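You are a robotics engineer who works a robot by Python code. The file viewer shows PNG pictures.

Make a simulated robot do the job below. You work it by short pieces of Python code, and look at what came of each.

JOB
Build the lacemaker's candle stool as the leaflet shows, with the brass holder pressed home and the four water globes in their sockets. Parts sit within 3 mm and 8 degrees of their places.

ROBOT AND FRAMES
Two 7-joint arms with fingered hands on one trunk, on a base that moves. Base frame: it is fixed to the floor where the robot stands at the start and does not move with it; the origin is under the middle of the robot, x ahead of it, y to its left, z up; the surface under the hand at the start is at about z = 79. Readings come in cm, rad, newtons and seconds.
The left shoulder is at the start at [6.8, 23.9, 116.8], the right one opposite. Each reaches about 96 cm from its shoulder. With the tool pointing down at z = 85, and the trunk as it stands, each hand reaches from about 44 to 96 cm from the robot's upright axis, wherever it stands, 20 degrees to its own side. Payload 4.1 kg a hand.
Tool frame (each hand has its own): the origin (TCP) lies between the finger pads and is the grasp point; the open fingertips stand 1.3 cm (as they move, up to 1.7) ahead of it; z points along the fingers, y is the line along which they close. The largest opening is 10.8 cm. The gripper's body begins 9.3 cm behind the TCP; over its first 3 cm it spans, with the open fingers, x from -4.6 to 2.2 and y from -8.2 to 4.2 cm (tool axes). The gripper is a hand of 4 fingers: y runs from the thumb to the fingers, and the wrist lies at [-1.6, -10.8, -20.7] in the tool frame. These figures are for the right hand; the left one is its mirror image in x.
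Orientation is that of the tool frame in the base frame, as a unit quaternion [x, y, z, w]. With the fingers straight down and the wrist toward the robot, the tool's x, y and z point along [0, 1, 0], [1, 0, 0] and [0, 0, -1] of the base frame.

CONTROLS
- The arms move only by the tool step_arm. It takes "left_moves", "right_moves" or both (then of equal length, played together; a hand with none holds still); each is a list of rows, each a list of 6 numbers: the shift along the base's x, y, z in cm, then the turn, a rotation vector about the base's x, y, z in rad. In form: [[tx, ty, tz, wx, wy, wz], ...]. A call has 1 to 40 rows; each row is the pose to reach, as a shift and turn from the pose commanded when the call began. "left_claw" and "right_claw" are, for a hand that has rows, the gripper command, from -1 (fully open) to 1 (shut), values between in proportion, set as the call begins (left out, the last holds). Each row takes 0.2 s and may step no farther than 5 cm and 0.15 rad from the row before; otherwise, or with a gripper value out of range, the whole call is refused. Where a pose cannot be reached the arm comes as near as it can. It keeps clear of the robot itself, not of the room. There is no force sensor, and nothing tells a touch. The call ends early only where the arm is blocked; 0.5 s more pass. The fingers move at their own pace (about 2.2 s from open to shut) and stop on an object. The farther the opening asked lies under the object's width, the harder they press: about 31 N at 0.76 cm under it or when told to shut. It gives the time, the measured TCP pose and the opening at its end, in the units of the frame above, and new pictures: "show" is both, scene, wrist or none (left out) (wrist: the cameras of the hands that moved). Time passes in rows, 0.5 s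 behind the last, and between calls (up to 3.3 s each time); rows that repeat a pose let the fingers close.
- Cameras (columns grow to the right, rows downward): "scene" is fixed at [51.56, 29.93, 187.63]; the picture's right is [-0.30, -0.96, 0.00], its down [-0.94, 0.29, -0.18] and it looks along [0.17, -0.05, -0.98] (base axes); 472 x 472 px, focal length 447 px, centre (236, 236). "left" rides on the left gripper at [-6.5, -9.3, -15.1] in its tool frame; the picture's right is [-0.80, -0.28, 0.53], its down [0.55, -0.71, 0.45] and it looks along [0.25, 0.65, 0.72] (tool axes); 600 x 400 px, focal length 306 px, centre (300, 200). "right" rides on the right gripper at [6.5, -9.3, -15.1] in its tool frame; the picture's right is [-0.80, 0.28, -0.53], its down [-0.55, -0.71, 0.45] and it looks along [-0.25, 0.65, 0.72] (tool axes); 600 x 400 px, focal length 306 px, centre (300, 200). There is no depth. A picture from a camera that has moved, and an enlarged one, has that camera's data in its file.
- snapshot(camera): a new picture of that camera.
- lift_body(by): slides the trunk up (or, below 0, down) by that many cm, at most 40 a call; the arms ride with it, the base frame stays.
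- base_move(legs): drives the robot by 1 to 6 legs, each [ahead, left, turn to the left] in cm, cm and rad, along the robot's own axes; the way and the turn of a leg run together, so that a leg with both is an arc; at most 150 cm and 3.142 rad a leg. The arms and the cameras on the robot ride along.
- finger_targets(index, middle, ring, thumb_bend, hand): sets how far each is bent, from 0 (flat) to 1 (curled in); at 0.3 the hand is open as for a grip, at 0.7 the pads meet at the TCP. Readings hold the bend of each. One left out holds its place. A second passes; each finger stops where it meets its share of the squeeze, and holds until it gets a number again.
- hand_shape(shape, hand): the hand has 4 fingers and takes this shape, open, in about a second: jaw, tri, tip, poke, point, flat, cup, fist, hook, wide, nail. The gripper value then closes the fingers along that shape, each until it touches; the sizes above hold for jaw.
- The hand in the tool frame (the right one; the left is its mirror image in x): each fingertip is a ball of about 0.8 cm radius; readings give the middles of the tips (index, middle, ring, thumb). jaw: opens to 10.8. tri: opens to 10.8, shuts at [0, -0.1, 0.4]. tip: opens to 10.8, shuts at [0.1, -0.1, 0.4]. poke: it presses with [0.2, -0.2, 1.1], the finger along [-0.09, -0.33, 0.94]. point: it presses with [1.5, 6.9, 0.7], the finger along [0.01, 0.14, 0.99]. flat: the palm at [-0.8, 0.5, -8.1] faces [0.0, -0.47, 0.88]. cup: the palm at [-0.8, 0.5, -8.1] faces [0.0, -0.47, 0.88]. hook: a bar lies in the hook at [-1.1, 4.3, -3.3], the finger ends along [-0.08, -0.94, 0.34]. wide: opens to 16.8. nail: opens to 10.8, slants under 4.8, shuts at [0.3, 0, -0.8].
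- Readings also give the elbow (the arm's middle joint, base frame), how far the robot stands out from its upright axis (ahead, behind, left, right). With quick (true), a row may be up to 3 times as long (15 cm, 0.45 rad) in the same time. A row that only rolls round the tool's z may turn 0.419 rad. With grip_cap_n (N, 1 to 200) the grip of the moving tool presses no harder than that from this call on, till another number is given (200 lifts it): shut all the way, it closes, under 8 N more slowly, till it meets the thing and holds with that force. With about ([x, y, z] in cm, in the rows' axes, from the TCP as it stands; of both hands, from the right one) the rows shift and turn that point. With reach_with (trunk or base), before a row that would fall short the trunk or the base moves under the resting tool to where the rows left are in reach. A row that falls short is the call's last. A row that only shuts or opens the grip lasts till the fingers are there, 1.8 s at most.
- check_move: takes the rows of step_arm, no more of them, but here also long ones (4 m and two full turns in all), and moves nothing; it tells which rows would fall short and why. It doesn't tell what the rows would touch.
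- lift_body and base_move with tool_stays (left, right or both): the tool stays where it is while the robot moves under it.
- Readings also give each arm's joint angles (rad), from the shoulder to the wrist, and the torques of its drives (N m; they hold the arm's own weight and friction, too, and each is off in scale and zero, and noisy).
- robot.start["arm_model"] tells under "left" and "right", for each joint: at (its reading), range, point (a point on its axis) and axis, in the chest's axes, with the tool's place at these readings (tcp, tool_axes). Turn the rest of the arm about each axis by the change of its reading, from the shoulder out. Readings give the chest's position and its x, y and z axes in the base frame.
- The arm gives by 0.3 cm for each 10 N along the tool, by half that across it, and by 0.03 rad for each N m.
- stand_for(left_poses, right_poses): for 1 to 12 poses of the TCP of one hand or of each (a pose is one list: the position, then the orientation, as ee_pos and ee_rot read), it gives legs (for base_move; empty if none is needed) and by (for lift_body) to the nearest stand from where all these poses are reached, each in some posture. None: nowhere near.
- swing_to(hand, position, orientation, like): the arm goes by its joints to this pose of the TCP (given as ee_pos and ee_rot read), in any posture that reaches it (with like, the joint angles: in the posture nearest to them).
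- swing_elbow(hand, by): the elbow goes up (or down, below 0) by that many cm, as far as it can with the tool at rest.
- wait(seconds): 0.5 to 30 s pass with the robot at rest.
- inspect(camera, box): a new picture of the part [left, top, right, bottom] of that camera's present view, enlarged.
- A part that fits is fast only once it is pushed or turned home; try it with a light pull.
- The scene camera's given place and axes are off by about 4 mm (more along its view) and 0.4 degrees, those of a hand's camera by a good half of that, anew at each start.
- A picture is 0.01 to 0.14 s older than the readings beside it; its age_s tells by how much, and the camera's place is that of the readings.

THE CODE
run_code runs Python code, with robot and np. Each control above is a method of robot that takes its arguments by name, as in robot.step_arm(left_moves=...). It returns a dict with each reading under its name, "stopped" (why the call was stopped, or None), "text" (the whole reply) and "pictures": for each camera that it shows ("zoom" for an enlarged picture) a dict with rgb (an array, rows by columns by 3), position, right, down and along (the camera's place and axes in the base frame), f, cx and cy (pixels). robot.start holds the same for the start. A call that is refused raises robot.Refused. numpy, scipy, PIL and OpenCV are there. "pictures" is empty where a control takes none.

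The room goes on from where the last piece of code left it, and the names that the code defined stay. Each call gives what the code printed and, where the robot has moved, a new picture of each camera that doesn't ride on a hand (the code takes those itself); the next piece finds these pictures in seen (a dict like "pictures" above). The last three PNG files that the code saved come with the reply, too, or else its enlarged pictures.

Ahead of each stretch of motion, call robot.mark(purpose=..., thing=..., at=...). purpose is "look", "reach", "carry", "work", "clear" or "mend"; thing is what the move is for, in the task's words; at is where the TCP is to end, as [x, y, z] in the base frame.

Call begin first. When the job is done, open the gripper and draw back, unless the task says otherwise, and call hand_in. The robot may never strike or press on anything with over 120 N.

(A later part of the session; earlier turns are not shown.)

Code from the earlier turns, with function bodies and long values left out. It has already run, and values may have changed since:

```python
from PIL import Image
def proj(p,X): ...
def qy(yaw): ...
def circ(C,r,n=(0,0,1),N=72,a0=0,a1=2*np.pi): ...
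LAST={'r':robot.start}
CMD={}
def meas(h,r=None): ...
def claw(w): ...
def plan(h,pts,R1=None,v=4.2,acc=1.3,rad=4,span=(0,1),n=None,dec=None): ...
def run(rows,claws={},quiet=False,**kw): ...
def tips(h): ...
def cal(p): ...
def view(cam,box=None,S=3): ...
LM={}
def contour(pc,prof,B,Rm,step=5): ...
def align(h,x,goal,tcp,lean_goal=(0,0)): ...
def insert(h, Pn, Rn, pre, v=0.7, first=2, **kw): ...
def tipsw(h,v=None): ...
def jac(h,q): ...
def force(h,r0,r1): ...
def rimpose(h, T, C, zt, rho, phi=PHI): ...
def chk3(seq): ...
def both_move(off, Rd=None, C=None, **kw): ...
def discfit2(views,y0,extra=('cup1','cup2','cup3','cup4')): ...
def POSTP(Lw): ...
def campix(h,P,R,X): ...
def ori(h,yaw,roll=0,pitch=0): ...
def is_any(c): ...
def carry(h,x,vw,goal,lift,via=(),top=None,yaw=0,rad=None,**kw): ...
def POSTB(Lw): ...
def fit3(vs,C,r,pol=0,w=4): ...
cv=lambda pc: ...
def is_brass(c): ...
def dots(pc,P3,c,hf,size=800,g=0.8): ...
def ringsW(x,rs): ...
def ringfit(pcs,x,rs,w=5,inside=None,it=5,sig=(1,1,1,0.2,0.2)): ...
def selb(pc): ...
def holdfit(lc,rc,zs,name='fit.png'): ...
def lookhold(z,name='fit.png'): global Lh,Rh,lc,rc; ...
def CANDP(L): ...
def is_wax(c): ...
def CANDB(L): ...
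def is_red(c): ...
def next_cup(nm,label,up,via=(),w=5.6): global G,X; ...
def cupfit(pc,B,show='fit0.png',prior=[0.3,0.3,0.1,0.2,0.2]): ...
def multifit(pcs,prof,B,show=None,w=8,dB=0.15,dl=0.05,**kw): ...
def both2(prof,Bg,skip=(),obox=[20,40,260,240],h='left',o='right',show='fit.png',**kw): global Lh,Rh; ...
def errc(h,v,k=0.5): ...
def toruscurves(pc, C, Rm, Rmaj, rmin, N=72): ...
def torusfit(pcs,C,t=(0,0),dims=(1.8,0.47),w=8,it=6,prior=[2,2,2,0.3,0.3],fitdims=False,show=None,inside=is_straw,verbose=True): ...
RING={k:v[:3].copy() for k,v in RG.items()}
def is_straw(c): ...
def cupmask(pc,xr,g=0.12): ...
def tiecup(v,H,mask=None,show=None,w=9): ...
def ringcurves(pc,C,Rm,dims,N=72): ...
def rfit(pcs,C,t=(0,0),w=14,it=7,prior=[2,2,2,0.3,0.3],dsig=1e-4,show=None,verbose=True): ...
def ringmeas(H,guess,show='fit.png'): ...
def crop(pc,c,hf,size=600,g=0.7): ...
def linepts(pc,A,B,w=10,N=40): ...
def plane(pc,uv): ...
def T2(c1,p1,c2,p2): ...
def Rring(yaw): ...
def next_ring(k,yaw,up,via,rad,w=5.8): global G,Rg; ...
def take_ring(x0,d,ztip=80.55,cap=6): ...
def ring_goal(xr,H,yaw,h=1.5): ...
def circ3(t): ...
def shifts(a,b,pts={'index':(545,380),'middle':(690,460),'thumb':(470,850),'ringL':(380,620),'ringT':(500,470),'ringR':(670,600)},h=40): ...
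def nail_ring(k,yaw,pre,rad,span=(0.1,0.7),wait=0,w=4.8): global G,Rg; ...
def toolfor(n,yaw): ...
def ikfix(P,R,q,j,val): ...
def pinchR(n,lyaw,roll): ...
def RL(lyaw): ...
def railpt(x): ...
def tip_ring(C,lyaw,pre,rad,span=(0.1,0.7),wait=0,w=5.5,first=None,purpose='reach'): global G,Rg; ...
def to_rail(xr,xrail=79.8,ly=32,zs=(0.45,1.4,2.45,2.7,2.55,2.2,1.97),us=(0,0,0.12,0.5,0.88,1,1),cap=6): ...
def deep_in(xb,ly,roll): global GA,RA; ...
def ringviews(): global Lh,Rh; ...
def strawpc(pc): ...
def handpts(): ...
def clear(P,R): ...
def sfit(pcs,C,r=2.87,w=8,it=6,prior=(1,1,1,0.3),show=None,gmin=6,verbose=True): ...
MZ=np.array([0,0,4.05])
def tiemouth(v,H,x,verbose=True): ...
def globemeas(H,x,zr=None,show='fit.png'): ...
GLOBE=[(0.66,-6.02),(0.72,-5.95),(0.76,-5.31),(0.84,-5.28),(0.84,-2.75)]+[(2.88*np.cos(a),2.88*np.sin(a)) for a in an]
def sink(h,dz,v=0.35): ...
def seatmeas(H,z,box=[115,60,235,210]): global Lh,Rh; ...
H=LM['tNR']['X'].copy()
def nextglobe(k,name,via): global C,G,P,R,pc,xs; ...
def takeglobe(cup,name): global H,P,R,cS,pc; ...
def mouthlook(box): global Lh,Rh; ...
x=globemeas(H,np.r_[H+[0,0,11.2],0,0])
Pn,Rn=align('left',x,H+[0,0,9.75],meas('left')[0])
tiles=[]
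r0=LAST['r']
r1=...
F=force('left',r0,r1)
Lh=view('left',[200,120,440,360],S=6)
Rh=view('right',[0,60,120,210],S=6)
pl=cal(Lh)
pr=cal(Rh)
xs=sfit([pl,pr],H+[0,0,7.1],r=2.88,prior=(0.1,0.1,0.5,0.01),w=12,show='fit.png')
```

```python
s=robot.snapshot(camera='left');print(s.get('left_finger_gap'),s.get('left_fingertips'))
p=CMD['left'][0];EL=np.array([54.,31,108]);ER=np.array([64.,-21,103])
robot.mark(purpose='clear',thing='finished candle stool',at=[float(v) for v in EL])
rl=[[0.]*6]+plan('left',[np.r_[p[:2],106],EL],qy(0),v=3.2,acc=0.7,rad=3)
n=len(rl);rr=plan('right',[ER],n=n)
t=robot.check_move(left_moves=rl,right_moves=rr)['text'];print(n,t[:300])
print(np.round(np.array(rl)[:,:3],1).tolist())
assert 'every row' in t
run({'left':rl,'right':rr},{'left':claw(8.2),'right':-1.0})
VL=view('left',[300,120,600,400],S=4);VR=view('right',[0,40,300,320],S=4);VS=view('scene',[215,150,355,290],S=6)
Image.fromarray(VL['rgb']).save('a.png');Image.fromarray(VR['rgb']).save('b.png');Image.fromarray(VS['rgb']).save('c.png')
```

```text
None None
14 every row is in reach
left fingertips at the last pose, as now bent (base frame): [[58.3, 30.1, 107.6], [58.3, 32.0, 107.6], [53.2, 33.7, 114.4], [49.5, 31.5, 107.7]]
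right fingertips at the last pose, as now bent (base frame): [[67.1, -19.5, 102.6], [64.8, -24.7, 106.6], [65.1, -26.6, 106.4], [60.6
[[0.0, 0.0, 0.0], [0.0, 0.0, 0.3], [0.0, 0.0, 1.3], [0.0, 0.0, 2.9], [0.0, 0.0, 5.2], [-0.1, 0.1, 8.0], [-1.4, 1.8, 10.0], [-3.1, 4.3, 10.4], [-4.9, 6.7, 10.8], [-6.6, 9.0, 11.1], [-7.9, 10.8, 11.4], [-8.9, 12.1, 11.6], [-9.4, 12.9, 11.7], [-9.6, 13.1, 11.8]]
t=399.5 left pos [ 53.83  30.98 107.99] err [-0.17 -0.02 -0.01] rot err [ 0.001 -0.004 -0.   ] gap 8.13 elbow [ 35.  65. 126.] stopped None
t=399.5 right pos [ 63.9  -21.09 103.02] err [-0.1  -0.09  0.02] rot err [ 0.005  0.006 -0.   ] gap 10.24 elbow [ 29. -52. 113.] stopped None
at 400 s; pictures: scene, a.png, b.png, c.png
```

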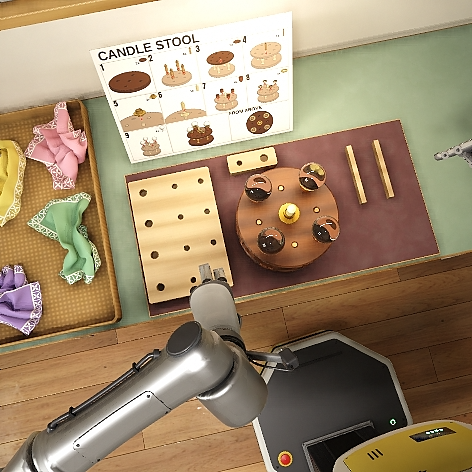

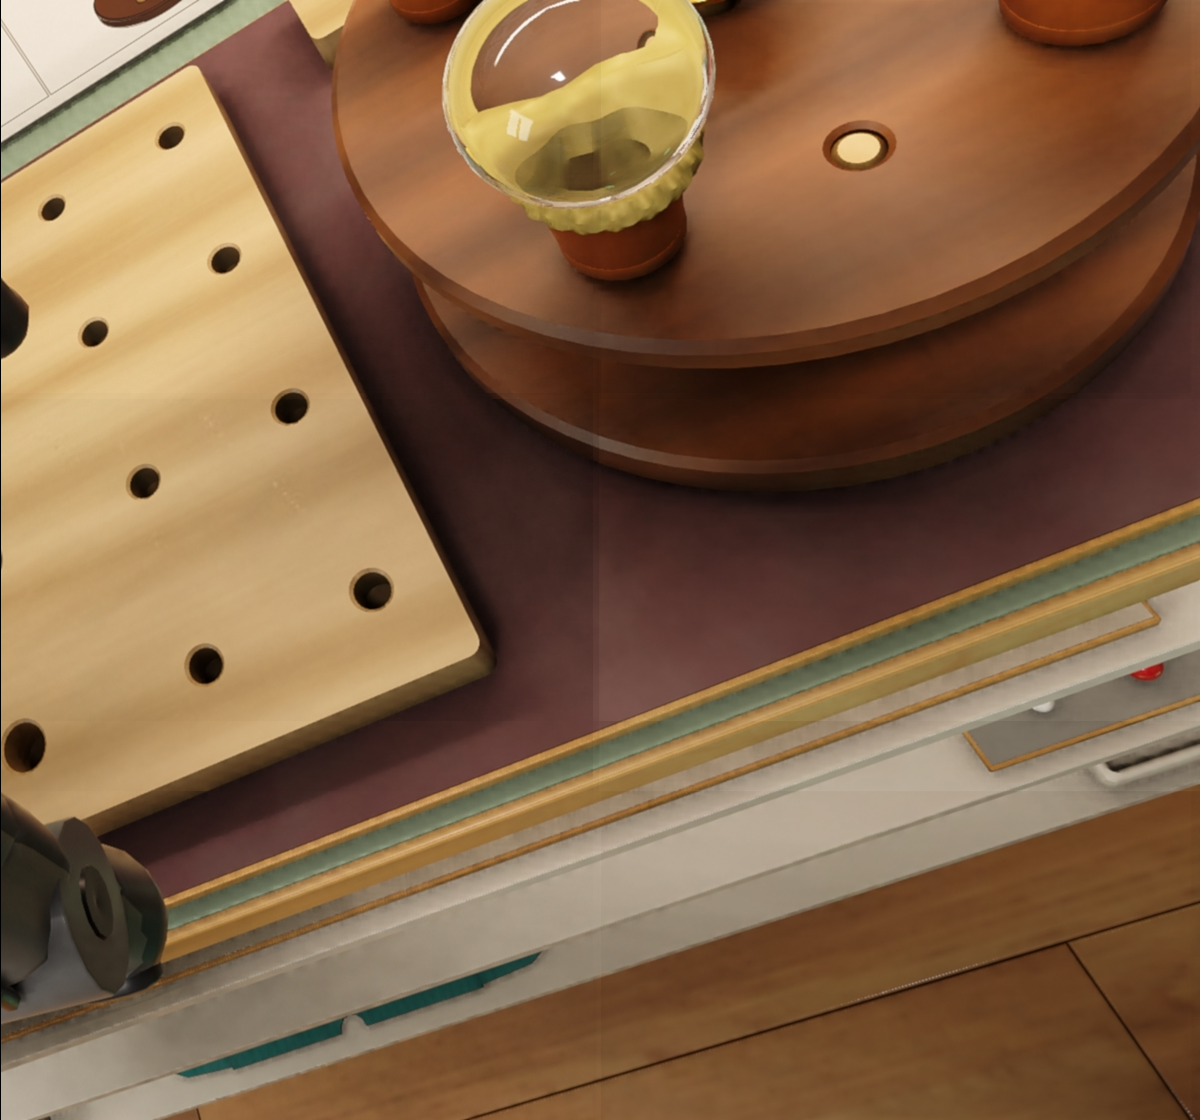

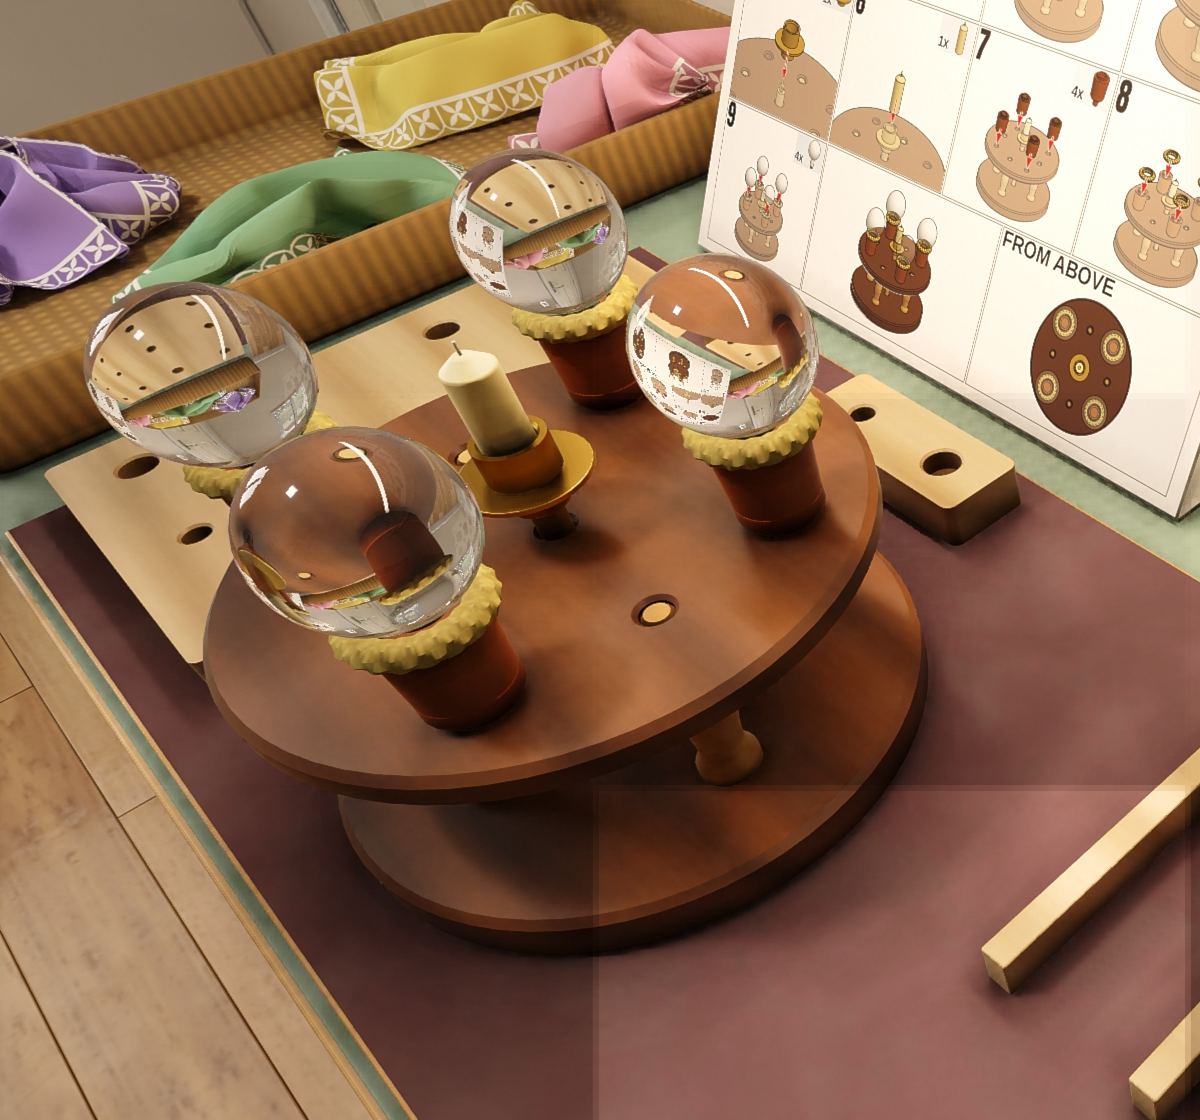

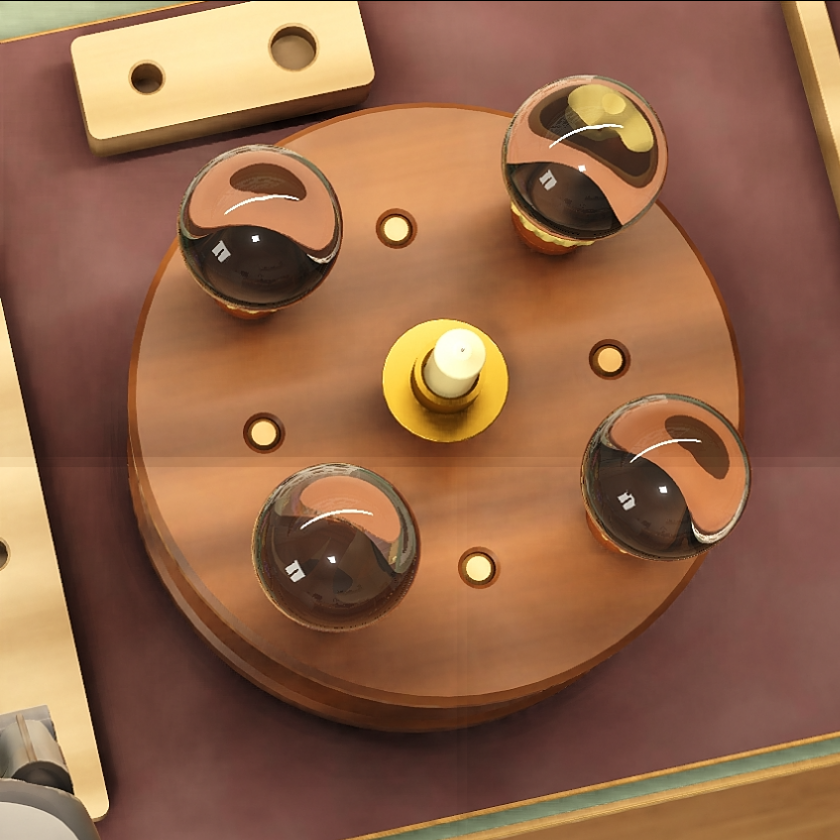

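```python
VL=view('left',[360,0,600,250],S=5);VR=view('right',[0,50,260,290],S=5)
pl,pr=cal(VL),cal(VR)
try: ps=cal(VS)
except Exception as e: print(e);ps=None
pcs=[p for p in (pl,pr,ps) if p is not None]
res={}
for k in ('tFL','tFR','tNR','tNL'):
    Hk=LM[k]['X'];xs=sfit(pcs,Hk+[0,0,7.05],r=2.88,prior=(0.5,0.5,0.5,0.01),w=8,verbose=False);res[k]=xs[:3]-Hk;print(k,np.round(res[k],2))
m=np.mean(list(res.values()),0);print('mean',m)
for k in res: print(k,np.round(res[k]-m,2))
Image.fromarray(VL['rgb']).save('a.png')
z=robot.inspect(camera='right',box=[60,110,230,220])['pictures']['zoom']['rgb'];Image.fromarray(z).save('b.png')
s0=robot.start['pictures']['scene']['rgb'] if 'pictures' in robot.start else None
s1=robot.snapshot(camera='scene')['pictures']['scene']['rgb']
if s0 is not None: Image.fromarray(np.hstack([s0,s1])).resize((1888,944),Image.LANCZOS).save('c.png')
```

```text
tFL [-0.07  0.1   7.08]
tFR [0.04 0.04 7.03]
tNR [0.01 0.09 7.08]
tNL [ 0.06 -0.04  7.03]
mean [0.009 0.046 7.053]
tFL [-0.08  0.05  0.02]
tFR [ 0.03 -0.01 -0.02]
tNR [-0.    0.04  0.02]
tNL [ 0.05 -0.09 -0.02]
at 400 s; pictures: a.png, b.png, c.png
```

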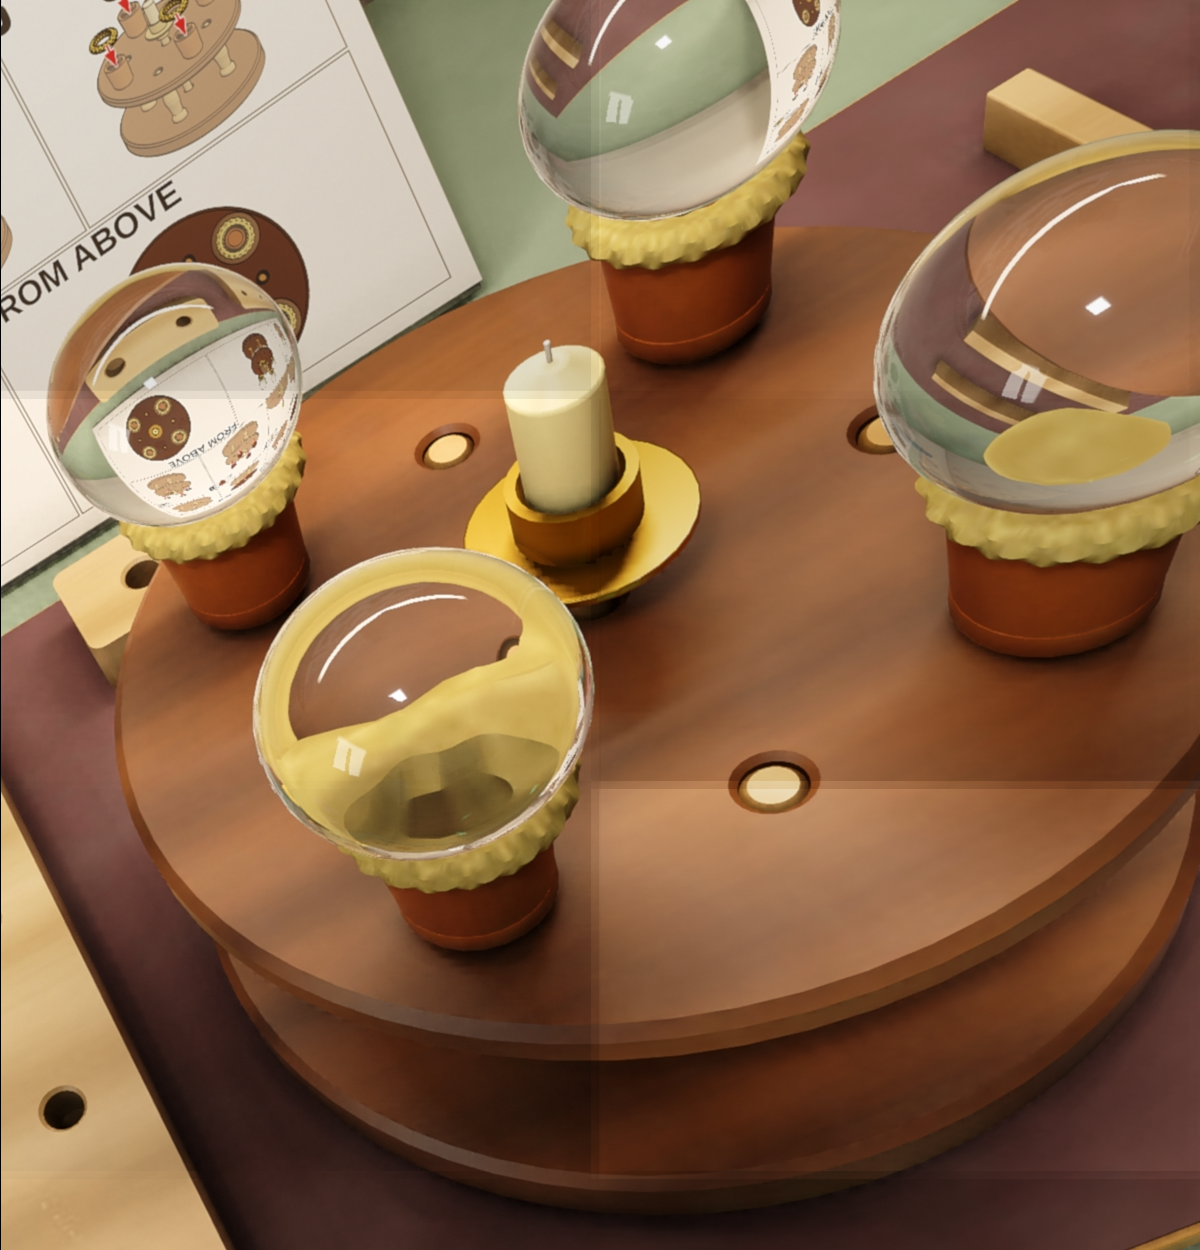

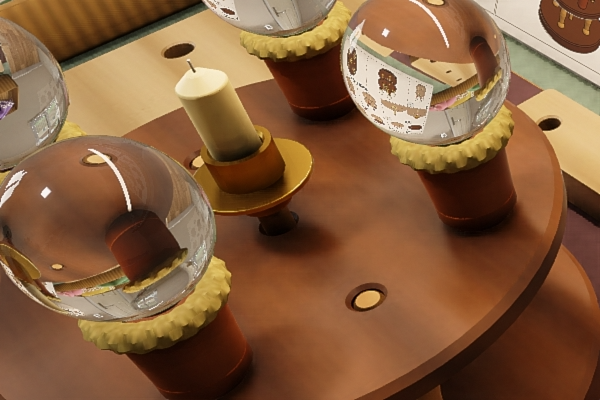

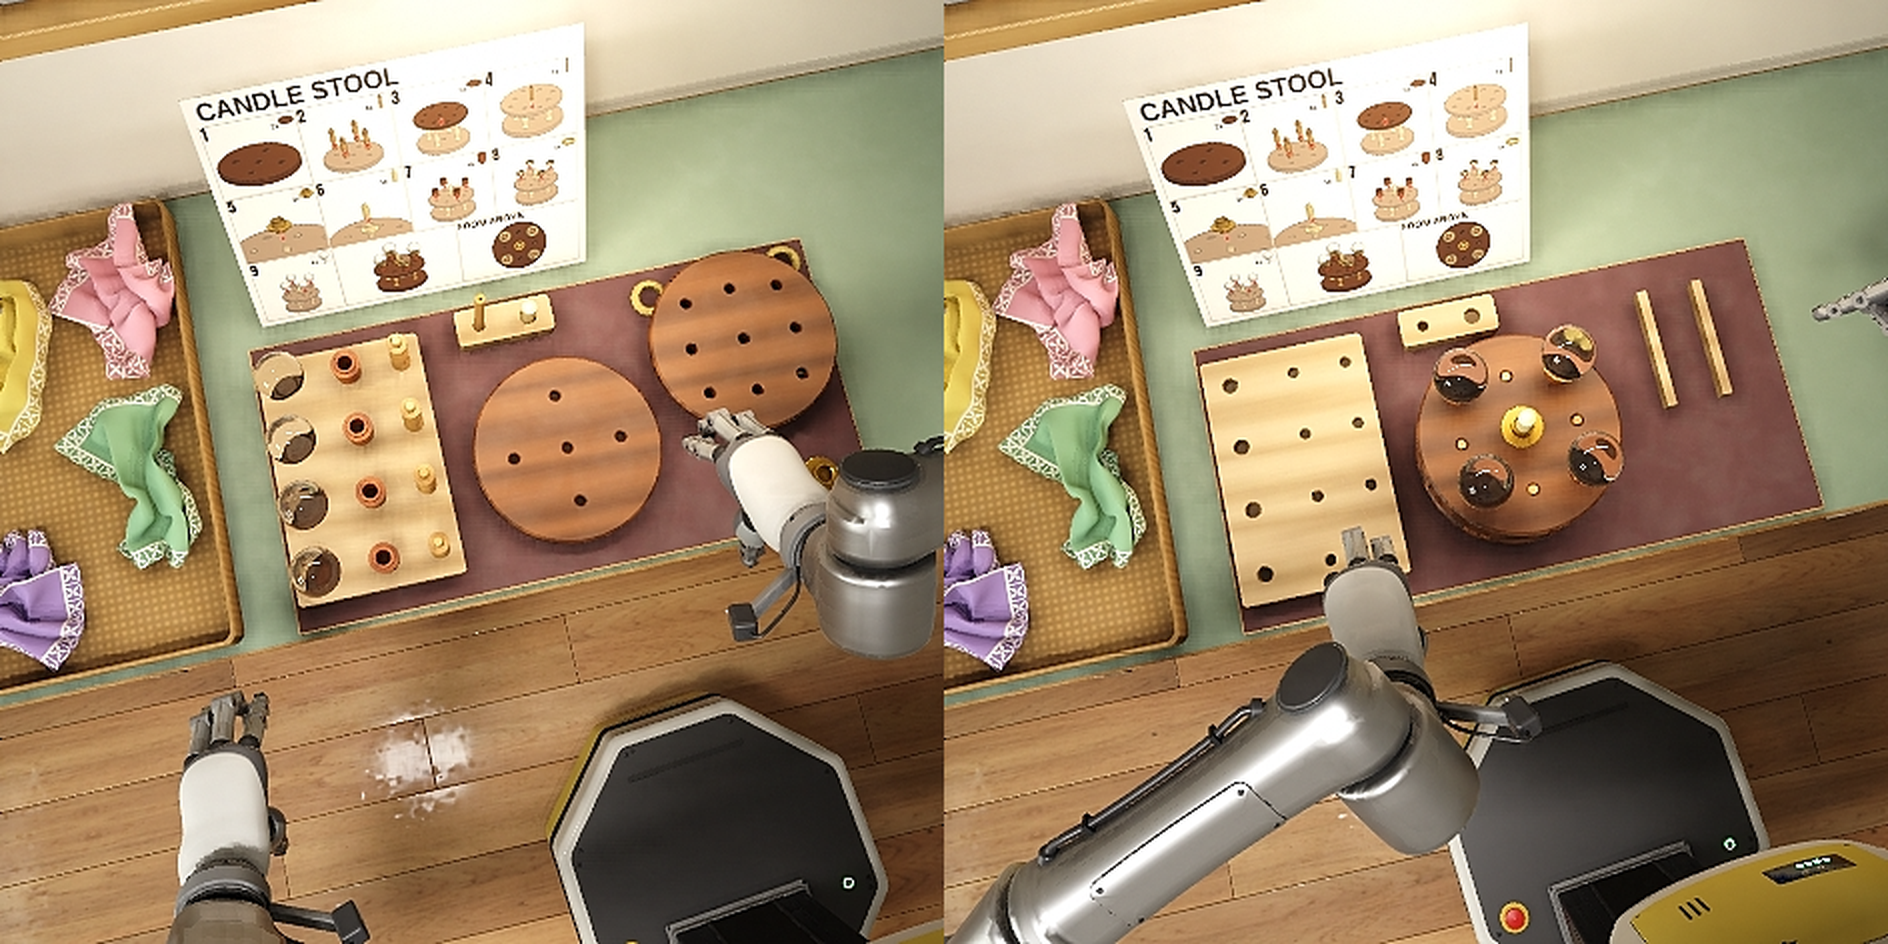

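Request:
hand_in()

```text
Handed in.
```

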